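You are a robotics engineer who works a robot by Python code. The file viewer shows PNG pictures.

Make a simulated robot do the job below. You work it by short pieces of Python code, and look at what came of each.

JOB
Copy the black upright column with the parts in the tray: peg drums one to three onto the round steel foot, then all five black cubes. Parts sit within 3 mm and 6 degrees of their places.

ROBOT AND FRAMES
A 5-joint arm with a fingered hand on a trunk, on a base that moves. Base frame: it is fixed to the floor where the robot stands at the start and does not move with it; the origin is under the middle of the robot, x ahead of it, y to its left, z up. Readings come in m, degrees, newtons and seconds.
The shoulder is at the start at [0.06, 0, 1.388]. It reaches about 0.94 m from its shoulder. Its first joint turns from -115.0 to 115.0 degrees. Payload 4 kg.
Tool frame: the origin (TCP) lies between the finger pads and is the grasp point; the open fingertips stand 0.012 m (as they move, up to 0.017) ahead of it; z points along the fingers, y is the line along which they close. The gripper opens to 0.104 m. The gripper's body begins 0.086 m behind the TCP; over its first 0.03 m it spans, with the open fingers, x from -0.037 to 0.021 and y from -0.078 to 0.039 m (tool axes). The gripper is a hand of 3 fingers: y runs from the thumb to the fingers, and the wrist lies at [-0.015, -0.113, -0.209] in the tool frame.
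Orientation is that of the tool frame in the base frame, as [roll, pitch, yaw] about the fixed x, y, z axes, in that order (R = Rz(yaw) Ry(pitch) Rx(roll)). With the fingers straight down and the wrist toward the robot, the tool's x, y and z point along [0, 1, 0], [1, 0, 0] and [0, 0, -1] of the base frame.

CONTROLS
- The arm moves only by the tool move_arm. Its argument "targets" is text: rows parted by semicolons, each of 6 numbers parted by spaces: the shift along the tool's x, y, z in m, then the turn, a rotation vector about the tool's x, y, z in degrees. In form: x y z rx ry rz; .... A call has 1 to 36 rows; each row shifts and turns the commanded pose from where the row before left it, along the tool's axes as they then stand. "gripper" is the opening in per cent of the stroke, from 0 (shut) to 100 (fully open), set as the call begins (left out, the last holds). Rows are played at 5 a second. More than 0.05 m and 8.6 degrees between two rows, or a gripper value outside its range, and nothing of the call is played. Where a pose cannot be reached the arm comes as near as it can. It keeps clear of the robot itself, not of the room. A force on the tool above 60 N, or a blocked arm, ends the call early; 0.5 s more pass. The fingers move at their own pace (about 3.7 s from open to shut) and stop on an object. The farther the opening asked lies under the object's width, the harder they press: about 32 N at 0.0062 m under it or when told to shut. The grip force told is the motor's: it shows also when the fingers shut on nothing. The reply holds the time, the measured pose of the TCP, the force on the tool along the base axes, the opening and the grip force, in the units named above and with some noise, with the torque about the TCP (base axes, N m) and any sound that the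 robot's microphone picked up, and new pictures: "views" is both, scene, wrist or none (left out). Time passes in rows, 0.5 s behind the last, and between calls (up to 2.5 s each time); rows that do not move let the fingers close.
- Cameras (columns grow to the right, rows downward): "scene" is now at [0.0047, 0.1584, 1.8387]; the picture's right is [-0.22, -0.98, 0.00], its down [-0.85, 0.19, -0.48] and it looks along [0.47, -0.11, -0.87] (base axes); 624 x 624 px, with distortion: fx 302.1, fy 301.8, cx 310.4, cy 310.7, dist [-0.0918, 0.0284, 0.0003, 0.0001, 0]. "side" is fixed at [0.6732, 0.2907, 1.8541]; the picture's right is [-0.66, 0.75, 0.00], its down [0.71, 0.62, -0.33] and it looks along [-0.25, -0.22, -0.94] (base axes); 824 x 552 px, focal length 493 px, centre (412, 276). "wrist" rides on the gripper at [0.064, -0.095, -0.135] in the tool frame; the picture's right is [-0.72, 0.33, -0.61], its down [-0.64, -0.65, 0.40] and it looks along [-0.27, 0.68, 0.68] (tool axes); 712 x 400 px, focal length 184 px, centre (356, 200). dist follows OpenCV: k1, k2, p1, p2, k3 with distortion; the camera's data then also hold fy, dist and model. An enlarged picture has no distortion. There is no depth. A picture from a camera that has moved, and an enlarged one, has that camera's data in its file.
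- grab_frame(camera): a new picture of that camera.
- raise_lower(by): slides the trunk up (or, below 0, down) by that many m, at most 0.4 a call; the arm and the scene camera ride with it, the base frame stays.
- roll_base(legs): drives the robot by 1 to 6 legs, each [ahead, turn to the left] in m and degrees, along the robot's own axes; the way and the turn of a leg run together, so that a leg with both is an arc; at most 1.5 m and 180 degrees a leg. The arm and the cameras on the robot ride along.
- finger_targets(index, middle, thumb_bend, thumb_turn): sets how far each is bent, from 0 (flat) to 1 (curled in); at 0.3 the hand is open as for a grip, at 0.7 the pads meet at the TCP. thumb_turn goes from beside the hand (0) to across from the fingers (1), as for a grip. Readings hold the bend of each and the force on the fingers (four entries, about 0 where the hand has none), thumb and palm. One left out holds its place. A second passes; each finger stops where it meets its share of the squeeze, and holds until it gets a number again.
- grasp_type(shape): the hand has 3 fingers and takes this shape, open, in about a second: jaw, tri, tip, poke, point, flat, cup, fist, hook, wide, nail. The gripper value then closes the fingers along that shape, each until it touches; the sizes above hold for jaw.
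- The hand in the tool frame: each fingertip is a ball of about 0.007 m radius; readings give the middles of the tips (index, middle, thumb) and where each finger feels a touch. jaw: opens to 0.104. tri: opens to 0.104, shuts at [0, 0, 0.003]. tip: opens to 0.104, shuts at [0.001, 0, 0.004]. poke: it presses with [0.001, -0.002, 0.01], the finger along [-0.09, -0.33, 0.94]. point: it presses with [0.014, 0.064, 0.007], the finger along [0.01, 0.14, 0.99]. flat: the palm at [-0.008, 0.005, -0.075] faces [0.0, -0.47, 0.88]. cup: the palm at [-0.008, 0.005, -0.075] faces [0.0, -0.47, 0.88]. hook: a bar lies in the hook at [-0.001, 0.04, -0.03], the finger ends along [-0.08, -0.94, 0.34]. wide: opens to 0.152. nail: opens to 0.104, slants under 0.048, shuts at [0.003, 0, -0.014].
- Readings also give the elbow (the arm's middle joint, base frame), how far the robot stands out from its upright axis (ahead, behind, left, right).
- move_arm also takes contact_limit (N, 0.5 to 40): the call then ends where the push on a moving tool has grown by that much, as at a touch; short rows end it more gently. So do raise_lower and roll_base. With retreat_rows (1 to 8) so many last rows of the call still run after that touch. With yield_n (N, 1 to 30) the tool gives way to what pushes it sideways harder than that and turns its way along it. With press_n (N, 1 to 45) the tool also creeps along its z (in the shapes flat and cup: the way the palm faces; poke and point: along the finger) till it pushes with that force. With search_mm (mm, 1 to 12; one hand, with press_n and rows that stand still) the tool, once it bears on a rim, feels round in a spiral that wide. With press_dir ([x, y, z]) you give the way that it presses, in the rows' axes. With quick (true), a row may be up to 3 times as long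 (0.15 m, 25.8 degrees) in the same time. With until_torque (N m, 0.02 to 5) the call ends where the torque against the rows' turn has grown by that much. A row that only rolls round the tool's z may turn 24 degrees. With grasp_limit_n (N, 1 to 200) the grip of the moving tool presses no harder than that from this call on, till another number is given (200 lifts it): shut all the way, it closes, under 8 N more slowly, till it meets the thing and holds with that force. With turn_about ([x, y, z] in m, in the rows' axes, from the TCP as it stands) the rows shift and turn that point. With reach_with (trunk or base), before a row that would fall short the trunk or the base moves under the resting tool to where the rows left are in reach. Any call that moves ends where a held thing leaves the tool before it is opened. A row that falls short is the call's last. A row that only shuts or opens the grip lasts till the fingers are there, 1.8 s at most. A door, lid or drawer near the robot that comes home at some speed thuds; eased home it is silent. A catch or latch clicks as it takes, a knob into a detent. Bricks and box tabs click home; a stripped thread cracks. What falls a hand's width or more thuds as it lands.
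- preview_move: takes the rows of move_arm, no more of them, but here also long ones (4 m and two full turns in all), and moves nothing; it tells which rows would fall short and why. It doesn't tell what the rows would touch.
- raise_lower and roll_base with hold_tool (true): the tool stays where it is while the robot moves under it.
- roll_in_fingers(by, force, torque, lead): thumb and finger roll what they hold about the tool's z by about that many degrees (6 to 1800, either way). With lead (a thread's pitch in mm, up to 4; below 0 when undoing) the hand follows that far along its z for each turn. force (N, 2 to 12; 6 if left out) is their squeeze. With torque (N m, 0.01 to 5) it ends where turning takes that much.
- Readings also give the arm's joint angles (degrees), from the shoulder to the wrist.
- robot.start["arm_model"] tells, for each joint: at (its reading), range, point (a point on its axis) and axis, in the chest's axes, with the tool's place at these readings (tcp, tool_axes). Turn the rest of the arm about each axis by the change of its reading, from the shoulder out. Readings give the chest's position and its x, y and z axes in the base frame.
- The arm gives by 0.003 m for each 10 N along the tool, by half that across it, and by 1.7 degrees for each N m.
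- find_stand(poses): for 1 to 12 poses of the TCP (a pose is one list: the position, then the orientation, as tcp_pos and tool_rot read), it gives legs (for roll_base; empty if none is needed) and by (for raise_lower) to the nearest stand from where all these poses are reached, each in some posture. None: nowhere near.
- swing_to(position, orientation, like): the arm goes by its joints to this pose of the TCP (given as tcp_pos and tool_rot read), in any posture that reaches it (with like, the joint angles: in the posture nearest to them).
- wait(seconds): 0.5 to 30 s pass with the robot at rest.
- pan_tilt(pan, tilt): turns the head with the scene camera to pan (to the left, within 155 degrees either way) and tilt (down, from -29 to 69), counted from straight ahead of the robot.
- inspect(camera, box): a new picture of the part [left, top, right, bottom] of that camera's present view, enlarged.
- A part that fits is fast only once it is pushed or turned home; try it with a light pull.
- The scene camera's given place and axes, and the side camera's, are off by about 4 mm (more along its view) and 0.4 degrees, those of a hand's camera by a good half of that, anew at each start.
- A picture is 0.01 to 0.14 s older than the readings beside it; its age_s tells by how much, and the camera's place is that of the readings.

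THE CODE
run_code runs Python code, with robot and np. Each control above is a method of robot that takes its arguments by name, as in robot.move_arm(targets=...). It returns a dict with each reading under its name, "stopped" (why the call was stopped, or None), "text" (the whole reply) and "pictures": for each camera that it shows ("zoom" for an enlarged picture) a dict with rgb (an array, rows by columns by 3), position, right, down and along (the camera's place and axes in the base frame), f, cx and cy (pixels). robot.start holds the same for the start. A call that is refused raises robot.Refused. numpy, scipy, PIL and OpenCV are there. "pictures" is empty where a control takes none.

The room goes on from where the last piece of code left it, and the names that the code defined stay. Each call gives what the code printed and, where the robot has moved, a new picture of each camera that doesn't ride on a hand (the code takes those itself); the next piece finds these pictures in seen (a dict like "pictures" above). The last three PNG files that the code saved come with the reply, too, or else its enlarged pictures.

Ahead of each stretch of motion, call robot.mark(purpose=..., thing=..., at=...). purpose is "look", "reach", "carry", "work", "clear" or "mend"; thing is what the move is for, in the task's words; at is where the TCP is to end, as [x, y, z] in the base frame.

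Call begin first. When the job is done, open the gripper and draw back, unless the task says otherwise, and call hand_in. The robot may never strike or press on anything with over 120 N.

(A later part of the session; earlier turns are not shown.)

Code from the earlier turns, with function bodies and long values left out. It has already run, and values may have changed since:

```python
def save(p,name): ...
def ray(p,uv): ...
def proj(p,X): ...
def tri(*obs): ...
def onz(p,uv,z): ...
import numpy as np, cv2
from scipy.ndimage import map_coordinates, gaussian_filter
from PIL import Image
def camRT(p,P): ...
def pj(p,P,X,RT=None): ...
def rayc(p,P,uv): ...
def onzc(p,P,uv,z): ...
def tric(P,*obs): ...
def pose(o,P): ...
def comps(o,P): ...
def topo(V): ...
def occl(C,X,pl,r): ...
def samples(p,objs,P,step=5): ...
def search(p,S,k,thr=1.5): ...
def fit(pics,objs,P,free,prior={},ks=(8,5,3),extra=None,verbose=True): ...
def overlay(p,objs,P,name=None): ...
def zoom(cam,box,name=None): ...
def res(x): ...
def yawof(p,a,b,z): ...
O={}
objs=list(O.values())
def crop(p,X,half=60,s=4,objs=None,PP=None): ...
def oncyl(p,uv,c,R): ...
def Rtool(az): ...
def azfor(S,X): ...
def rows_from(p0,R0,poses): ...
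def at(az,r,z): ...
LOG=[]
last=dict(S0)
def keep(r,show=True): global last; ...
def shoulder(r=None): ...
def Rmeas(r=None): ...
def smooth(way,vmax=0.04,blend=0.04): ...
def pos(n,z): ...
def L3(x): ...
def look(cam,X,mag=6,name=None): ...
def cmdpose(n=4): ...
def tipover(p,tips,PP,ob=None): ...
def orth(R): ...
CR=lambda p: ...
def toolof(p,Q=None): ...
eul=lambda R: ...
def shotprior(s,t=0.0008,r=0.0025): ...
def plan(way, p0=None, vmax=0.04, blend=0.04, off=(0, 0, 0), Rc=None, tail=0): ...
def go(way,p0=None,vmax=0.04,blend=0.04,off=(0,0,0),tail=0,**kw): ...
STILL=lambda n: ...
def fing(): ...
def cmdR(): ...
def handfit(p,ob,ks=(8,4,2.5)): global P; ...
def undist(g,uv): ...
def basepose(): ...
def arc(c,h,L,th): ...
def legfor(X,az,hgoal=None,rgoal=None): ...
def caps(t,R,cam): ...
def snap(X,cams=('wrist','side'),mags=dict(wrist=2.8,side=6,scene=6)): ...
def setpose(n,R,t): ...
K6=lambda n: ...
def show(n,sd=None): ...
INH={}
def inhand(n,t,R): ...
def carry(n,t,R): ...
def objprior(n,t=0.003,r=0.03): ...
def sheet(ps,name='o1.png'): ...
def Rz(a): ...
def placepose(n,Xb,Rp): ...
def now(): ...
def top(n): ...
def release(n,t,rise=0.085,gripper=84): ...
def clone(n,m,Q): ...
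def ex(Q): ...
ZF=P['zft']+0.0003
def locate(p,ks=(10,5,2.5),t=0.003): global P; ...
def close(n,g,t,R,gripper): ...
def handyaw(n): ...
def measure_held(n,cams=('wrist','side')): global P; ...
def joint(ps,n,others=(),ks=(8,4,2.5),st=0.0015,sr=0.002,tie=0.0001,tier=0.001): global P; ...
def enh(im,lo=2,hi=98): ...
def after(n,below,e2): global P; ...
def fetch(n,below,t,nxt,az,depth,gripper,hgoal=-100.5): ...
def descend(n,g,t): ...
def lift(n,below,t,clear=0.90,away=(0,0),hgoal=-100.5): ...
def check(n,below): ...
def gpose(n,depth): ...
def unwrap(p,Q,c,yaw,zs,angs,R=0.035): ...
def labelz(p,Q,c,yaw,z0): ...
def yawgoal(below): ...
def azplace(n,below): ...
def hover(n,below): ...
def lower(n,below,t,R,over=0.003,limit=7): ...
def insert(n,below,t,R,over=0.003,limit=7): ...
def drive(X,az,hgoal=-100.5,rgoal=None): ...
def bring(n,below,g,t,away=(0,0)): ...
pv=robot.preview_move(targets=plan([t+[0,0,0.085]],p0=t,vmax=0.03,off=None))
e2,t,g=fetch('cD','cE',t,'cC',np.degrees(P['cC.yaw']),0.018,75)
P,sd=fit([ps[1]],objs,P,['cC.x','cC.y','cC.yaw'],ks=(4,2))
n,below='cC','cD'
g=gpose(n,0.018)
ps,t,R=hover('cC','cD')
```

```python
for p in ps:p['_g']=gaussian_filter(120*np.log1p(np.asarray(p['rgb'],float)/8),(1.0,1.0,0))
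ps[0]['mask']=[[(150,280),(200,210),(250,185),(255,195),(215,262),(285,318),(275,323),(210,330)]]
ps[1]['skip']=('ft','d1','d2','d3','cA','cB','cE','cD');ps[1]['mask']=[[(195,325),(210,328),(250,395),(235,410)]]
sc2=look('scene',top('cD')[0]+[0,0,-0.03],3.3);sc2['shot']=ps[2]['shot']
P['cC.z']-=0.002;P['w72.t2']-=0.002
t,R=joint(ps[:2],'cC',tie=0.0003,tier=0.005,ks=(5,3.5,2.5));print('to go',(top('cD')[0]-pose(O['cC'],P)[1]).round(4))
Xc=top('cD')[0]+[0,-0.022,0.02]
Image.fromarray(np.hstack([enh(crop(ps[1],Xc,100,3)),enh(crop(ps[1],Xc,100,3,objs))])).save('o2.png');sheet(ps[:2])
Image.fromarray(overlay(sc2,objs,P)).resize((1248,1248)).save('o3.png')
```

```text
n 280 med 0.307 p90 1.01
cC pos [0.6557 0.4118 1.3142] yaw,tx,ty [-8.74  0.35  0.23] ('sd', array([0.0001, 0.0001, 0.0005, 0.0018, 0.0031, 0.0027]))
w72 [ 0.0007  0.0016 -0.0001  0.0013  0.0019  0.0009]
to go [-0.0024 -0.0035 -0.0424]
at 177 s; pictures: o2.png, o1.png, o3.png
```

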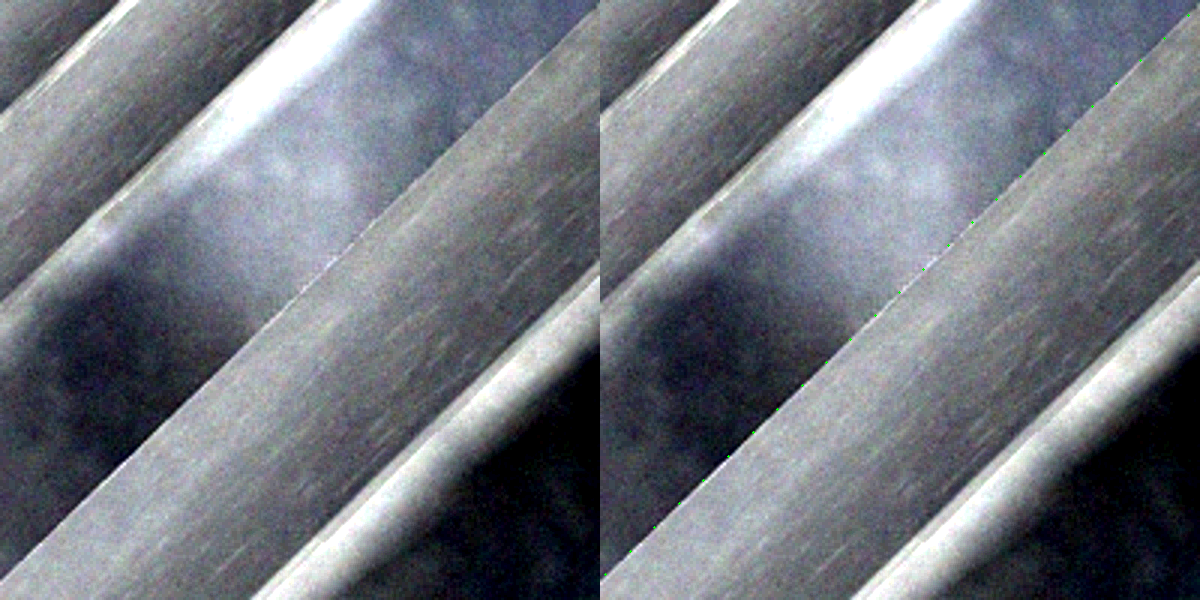

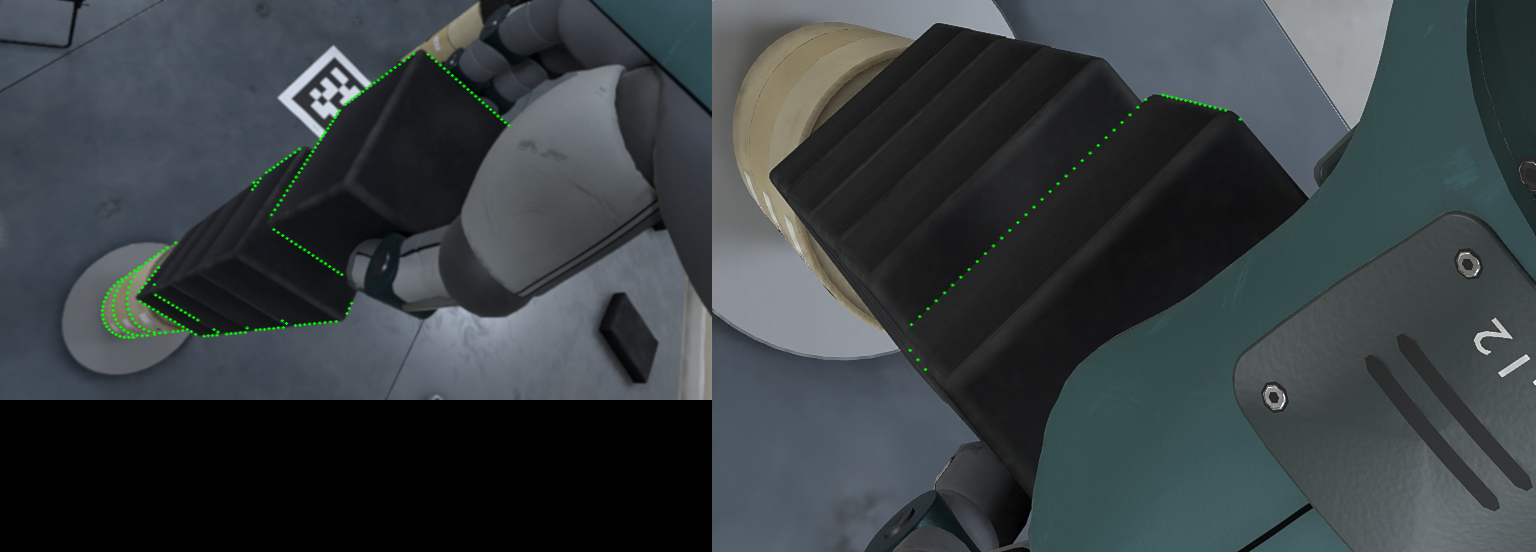

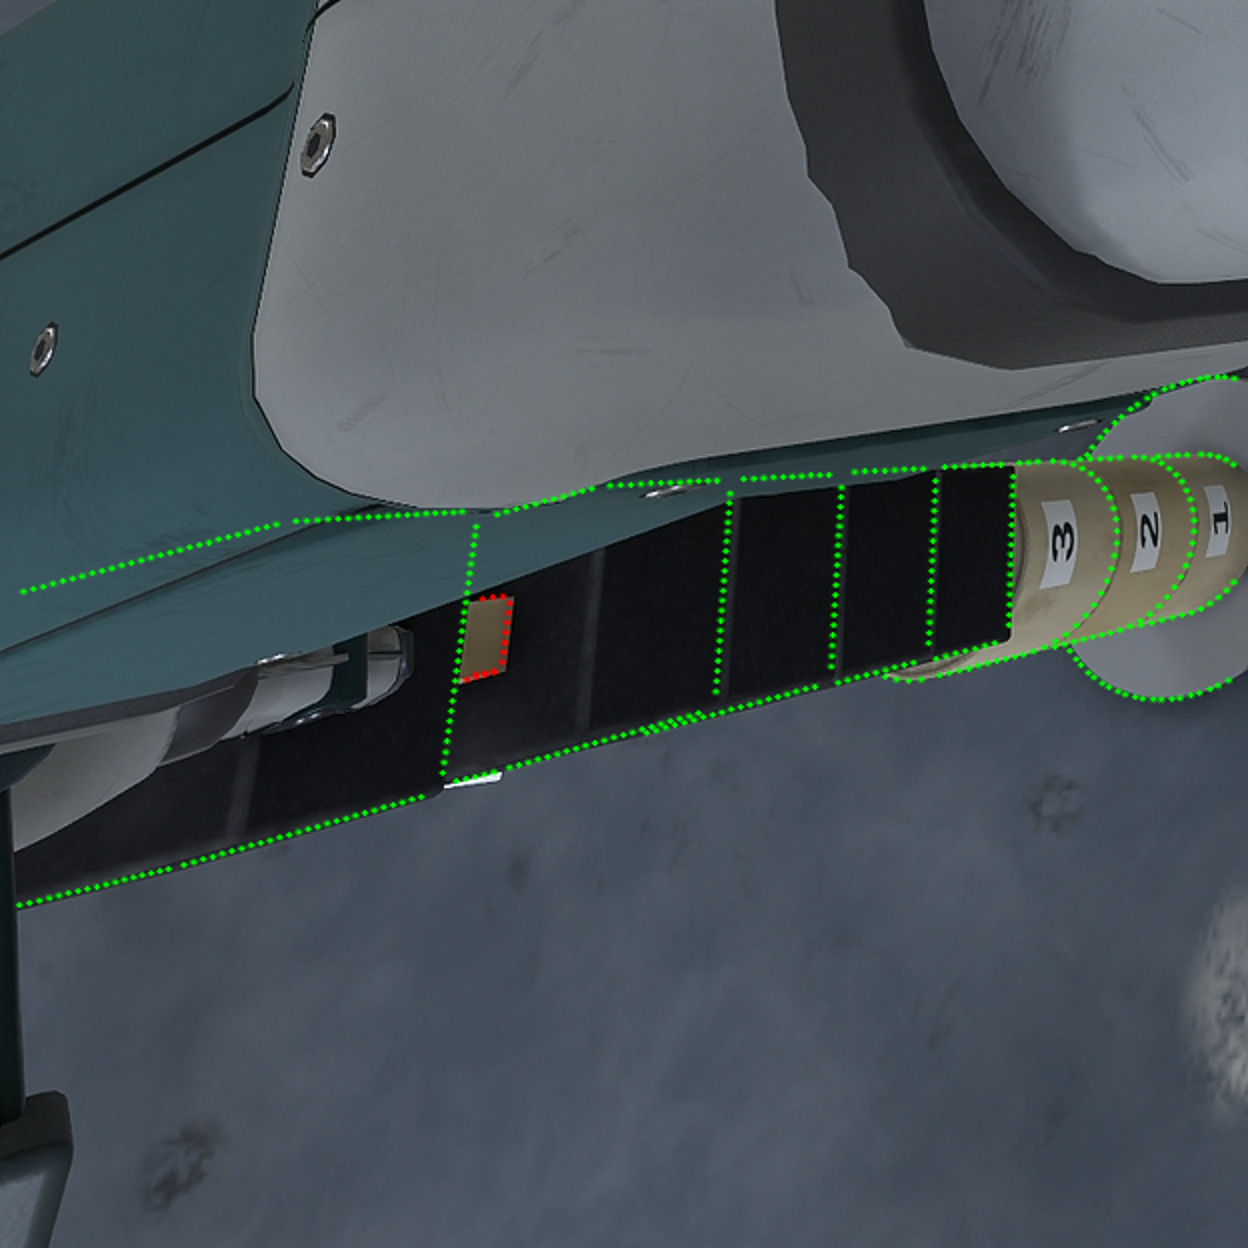

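```python
inhand('cC',t,R)
ps,t,R=insert('cC','cD',t-[0.0001,0.0003,0],R)
```

```text
in hand: bottom [ 0.0002 -0.0029  0.0411] axis [-0.0029  0.0032 -1.    ] yaw 0.64
turn [-0. -0. -0.] left [-0.29 -0.31 -0.25] shift [-0.0023 -0.0032 -0.0424]
t 179.2 stop None tcp [0.6529, 0.4059, 1.3103] [179.8, -0.3, 80.2] F [-0.2, -0.8, 5.4] T [0.02, 0.04, 0.01] open 0.0511 19.9 J [-90.6, 18.0, 0.0, 108.2, 0.0, 16.5, 0.3] base [0.1051, 0.5472, -100.3] chest [0.1068, 0.5435, 1.3873] {'touch': [[0.0059, 0.0279, 0.0039], [-0.0108, 0.0279, 0.0044], [0.0012, -0.0312, 0.0031]], "joints allow a turn about the tool's z of": [0.0, 0.0]}
tips [[0.0061, 0.0313, 0.0043], [-0.0113, 0.0327, 0.0046], [0.0015, -0.0363, 0.0031]] ff [12.4, 7.8, 0.0, 0.1, 20.0, 0.1] bend [0.51, 0.5, 0.51, 0.99]
hand above seat by -0.0008 -0.0025
n 714 med 0.484 p90 1.41
cC pos [0.6524 0.4073 1.2735] yaw,tx,ty [-8.51  0.17  0.56] ('sd', array([0.0001, 0.0001, 0.0006, 0.0027, 0.0056, 0.005 ]))
w73 [ 0.002   0.0002  0.0022  0.0025  0.0052 -0.0005]
in hand: bottom [-0.0002 -0.0037  0.0402] axis [ 0.0035  0.0068 -1.    ] yaw 1.35
to go [ 0.001   0.001  -0.0017]
at 179 s; pictures: scene, side, o1.png, o2.png
```

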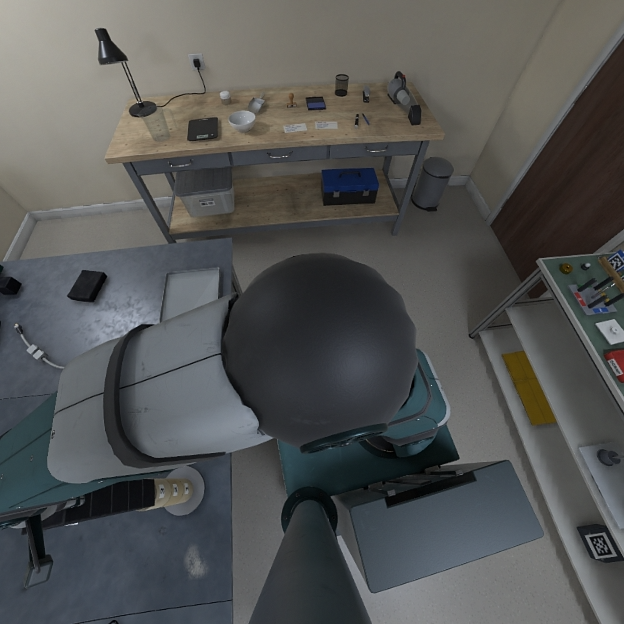

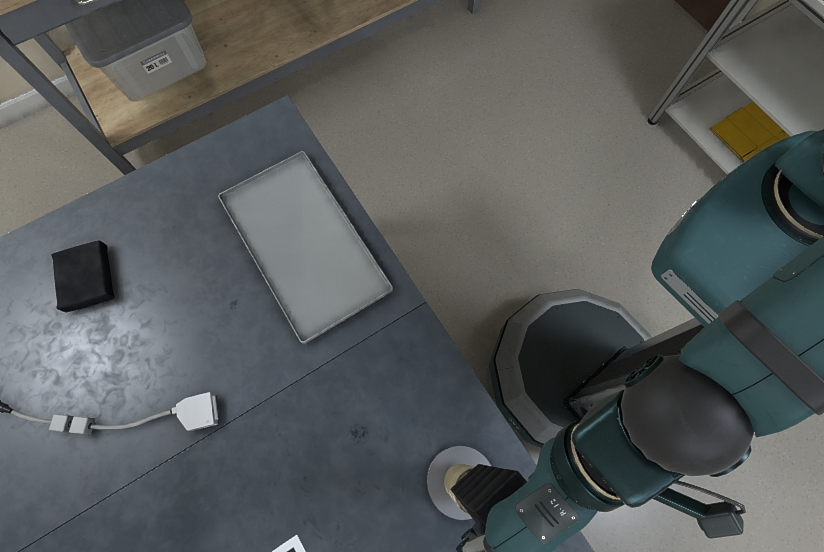

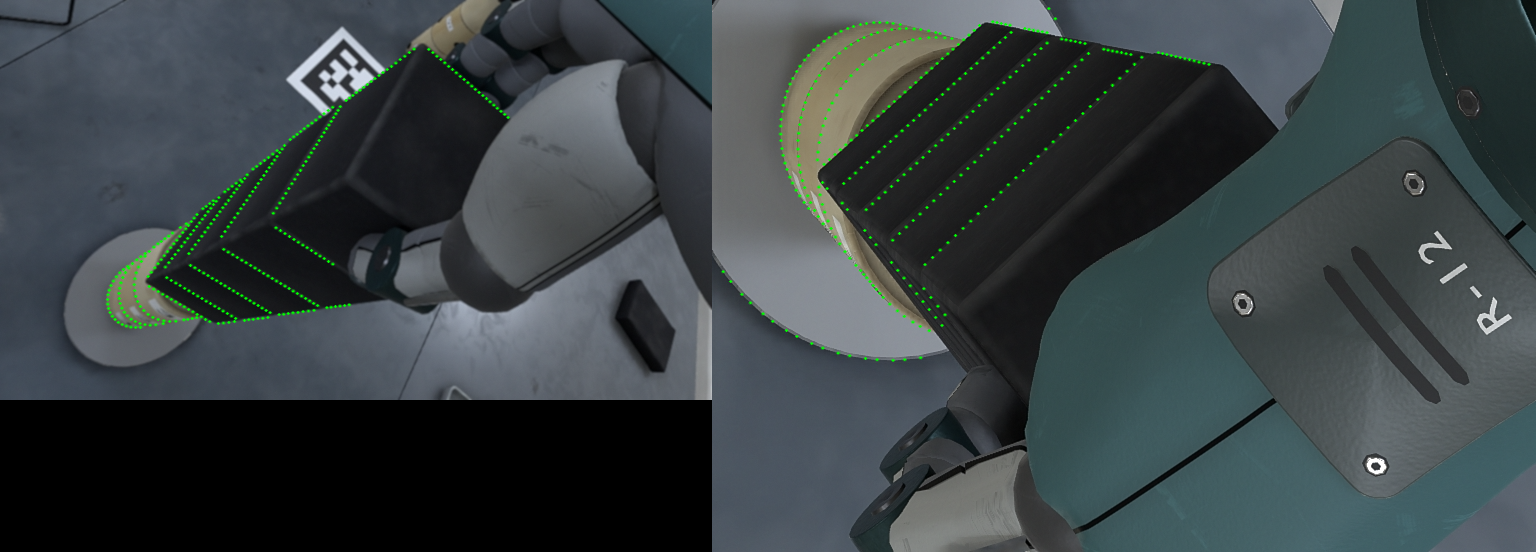

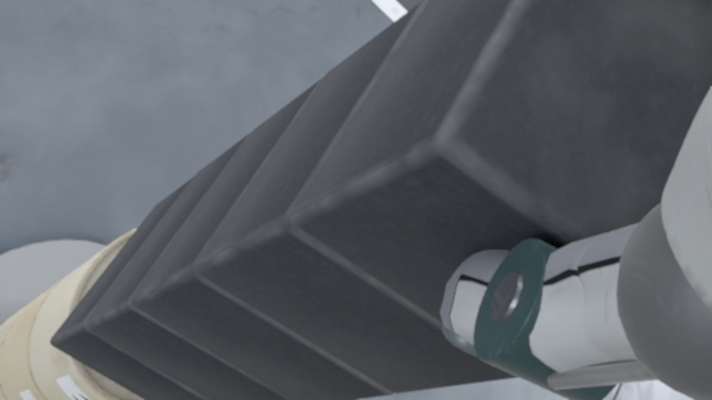

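```python
t=np.array(last['tcp_pos']);S=shoulder();a=np.radians(-42);end=np.r_[S+0.54*np.array([np.cos(a),np.sin(a)]),t[2]+0.08]
rows=STILL(3)+'; '+plan([t+[0,0,0.08],end],p0=t,vmax=0.035,blend=0.03,off=None)
pv=robot.preview_move(targets=rows);print(pv['text']);assert pv['text'].startswith('every')
robot.mark(purpose='clear',thing='black cube',at=L3(end))
keep(robot.move_arm(targets=rows,gripper=100))
setpose('cC',pose(O['cD'],P)[0],top('cD')[0])
f1=look('side',top('cD')[0]-[0,0,0.04],4.2);s1=look('scene',top('d3')[0]+[0,0,0.07],3);s1['shot']='s%d'%len(LOG)
col=['d1','d2','d3','cA','cB','cE','cD','cC']
pr=shotprior(s1['shot'],0.0012,0.002)
for n in col+['ft']:pr.update({k:v for k,v in objprior(n,0.002,0.02).items() if k.split('.')[1] in('x','y','yaw')})
pr['cC.z']=(P['cC.z'],0.003)
Q,sd=fit([f1,s1],objs,P,list(pr),prior=pr,ks=(6,3,2))
for n in ['ft']+col:print(n,'off axis mm',np.round([1000*(Q[n+'.x']-P['ft.x']),1000*(Q[n+'.y']-P['ft.y'])],1),'yaw',np.degrees(Q[n+'.yaw']-P['ft.yaw']).round(1),'z',round(Q[O[n]['z']]-ZF,4))
Image.fromarray(np.hstack([np.pad(f1['rgb'],((0,72),(0,0),(0,0))),(255*(np.asarray(s1['rgb'])/255.)**0.7)]).astype(np.uint8)).save('o1.png')
s2=look('scene',top('cB')[0]+[0,0,0.04],4.2);Image.fromarray((255*(np.asarray(s2['rgb'])/255.)**0.55).astype(np.uint8)).resize((1000,1000)).save('o2.png')
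```

```text
every row is in reach
fingertips at the last pose, as now bent (base frame): [[0.526, 0.106, 1.386], [0.515, 0.093, 1.386], [0.473, 0.149, 1.387]]
t 184.4 stop None tcp [0.4985, 0.1245, 1.3918] [-180.0, -0.2, 46.3] F [0.0, -0.1, -0.6] T [0.0, -0.03, 0.02] open 0.0994 0.2 J [-56.8, 8.9, 0.0, 106.4, 0.0, 27.7, 0.4] base [0.1051, 0.5473, -100.3] chest [0.1071, 0.5435, 1.3872] {"joints allow a turn about the tool's z of": [0.0, 0.0]}
n 941 med 0.217 p90 0.84
ft off axis mm [ 0.  -0.2] yaw 0.5 z -0.0013
d1 off axis mm [0.2 0. ] yaw -0.2 z 0.0001
d2 off axis mm [-0.  -0.3] yaw -0.3 z 0.0858
d3 off axis mm [ 0.1 -0.2] yaw -0.5 z 0.1716
cA off axis mm [ 0.7 -0.2] yaw -0.8 z 0.2572
cB off axis mm [ 1.2 -0.7] yaw -0.3 z 0.3173
cE off axis mm [ 1.1 -0.6] yaw 0.0 z 0.378
cD off axis mm [ 1.1 -0.5] yaw 0.2 z 0.4384
cC off axis mm [ 0.6 -0.2] yaw -0.1 z 0.4999
at 184 s; pictures: scene, side, o1.png, o2.png
```

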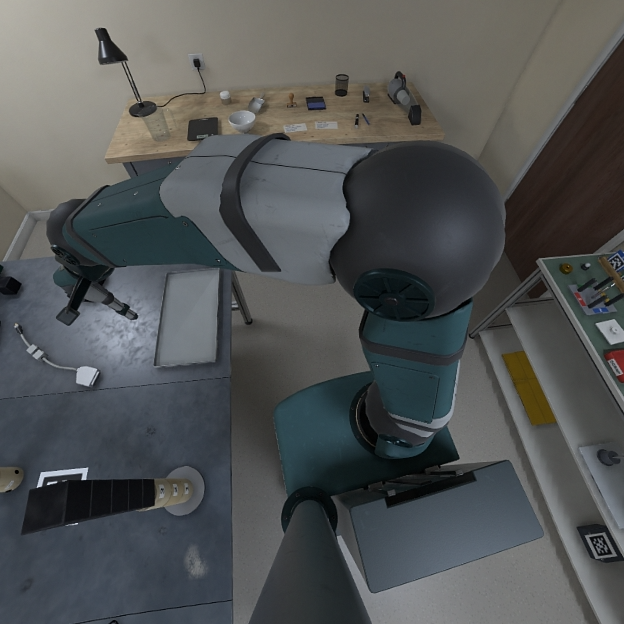

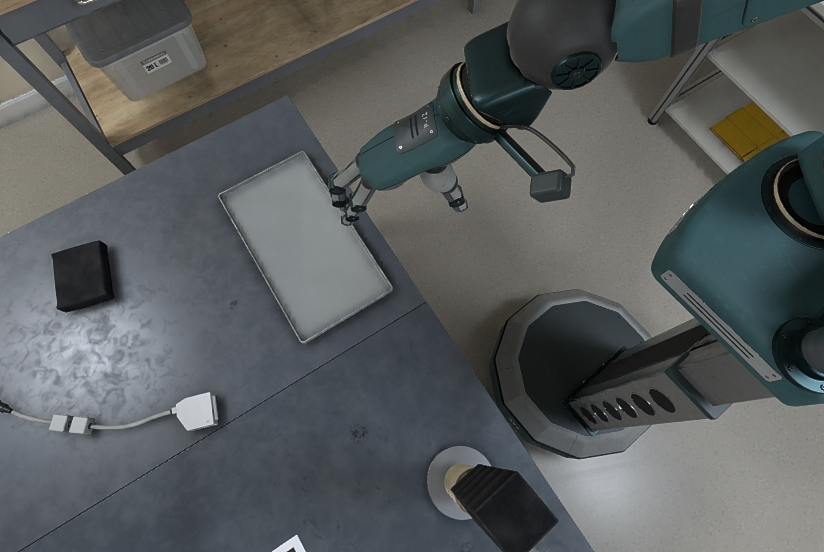

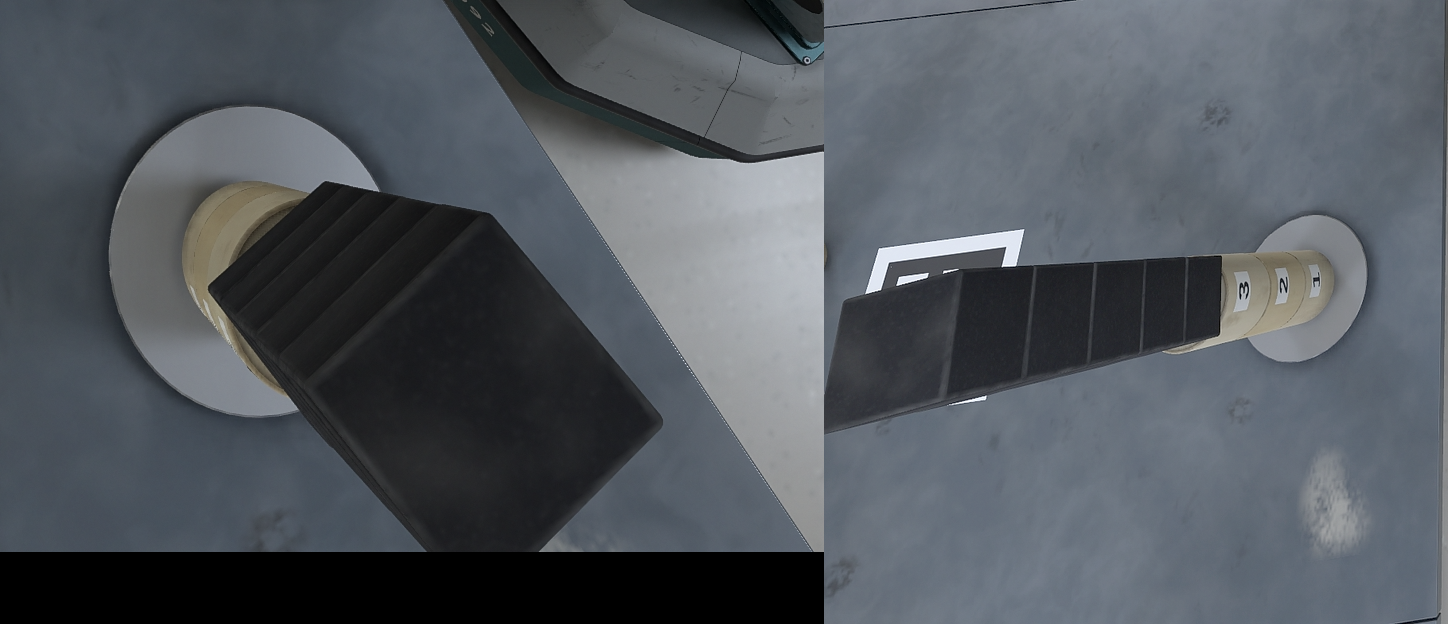

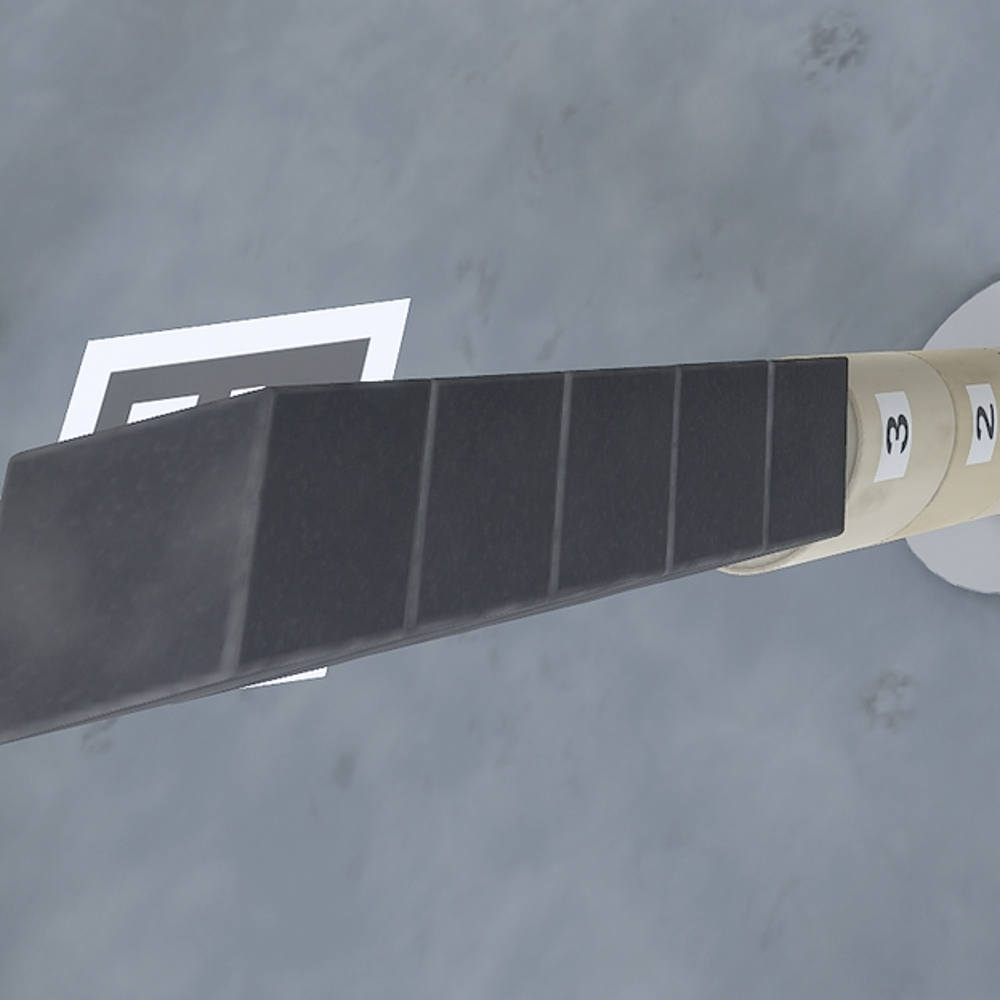

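Request:
hand_in()

```text
Handed in.
```

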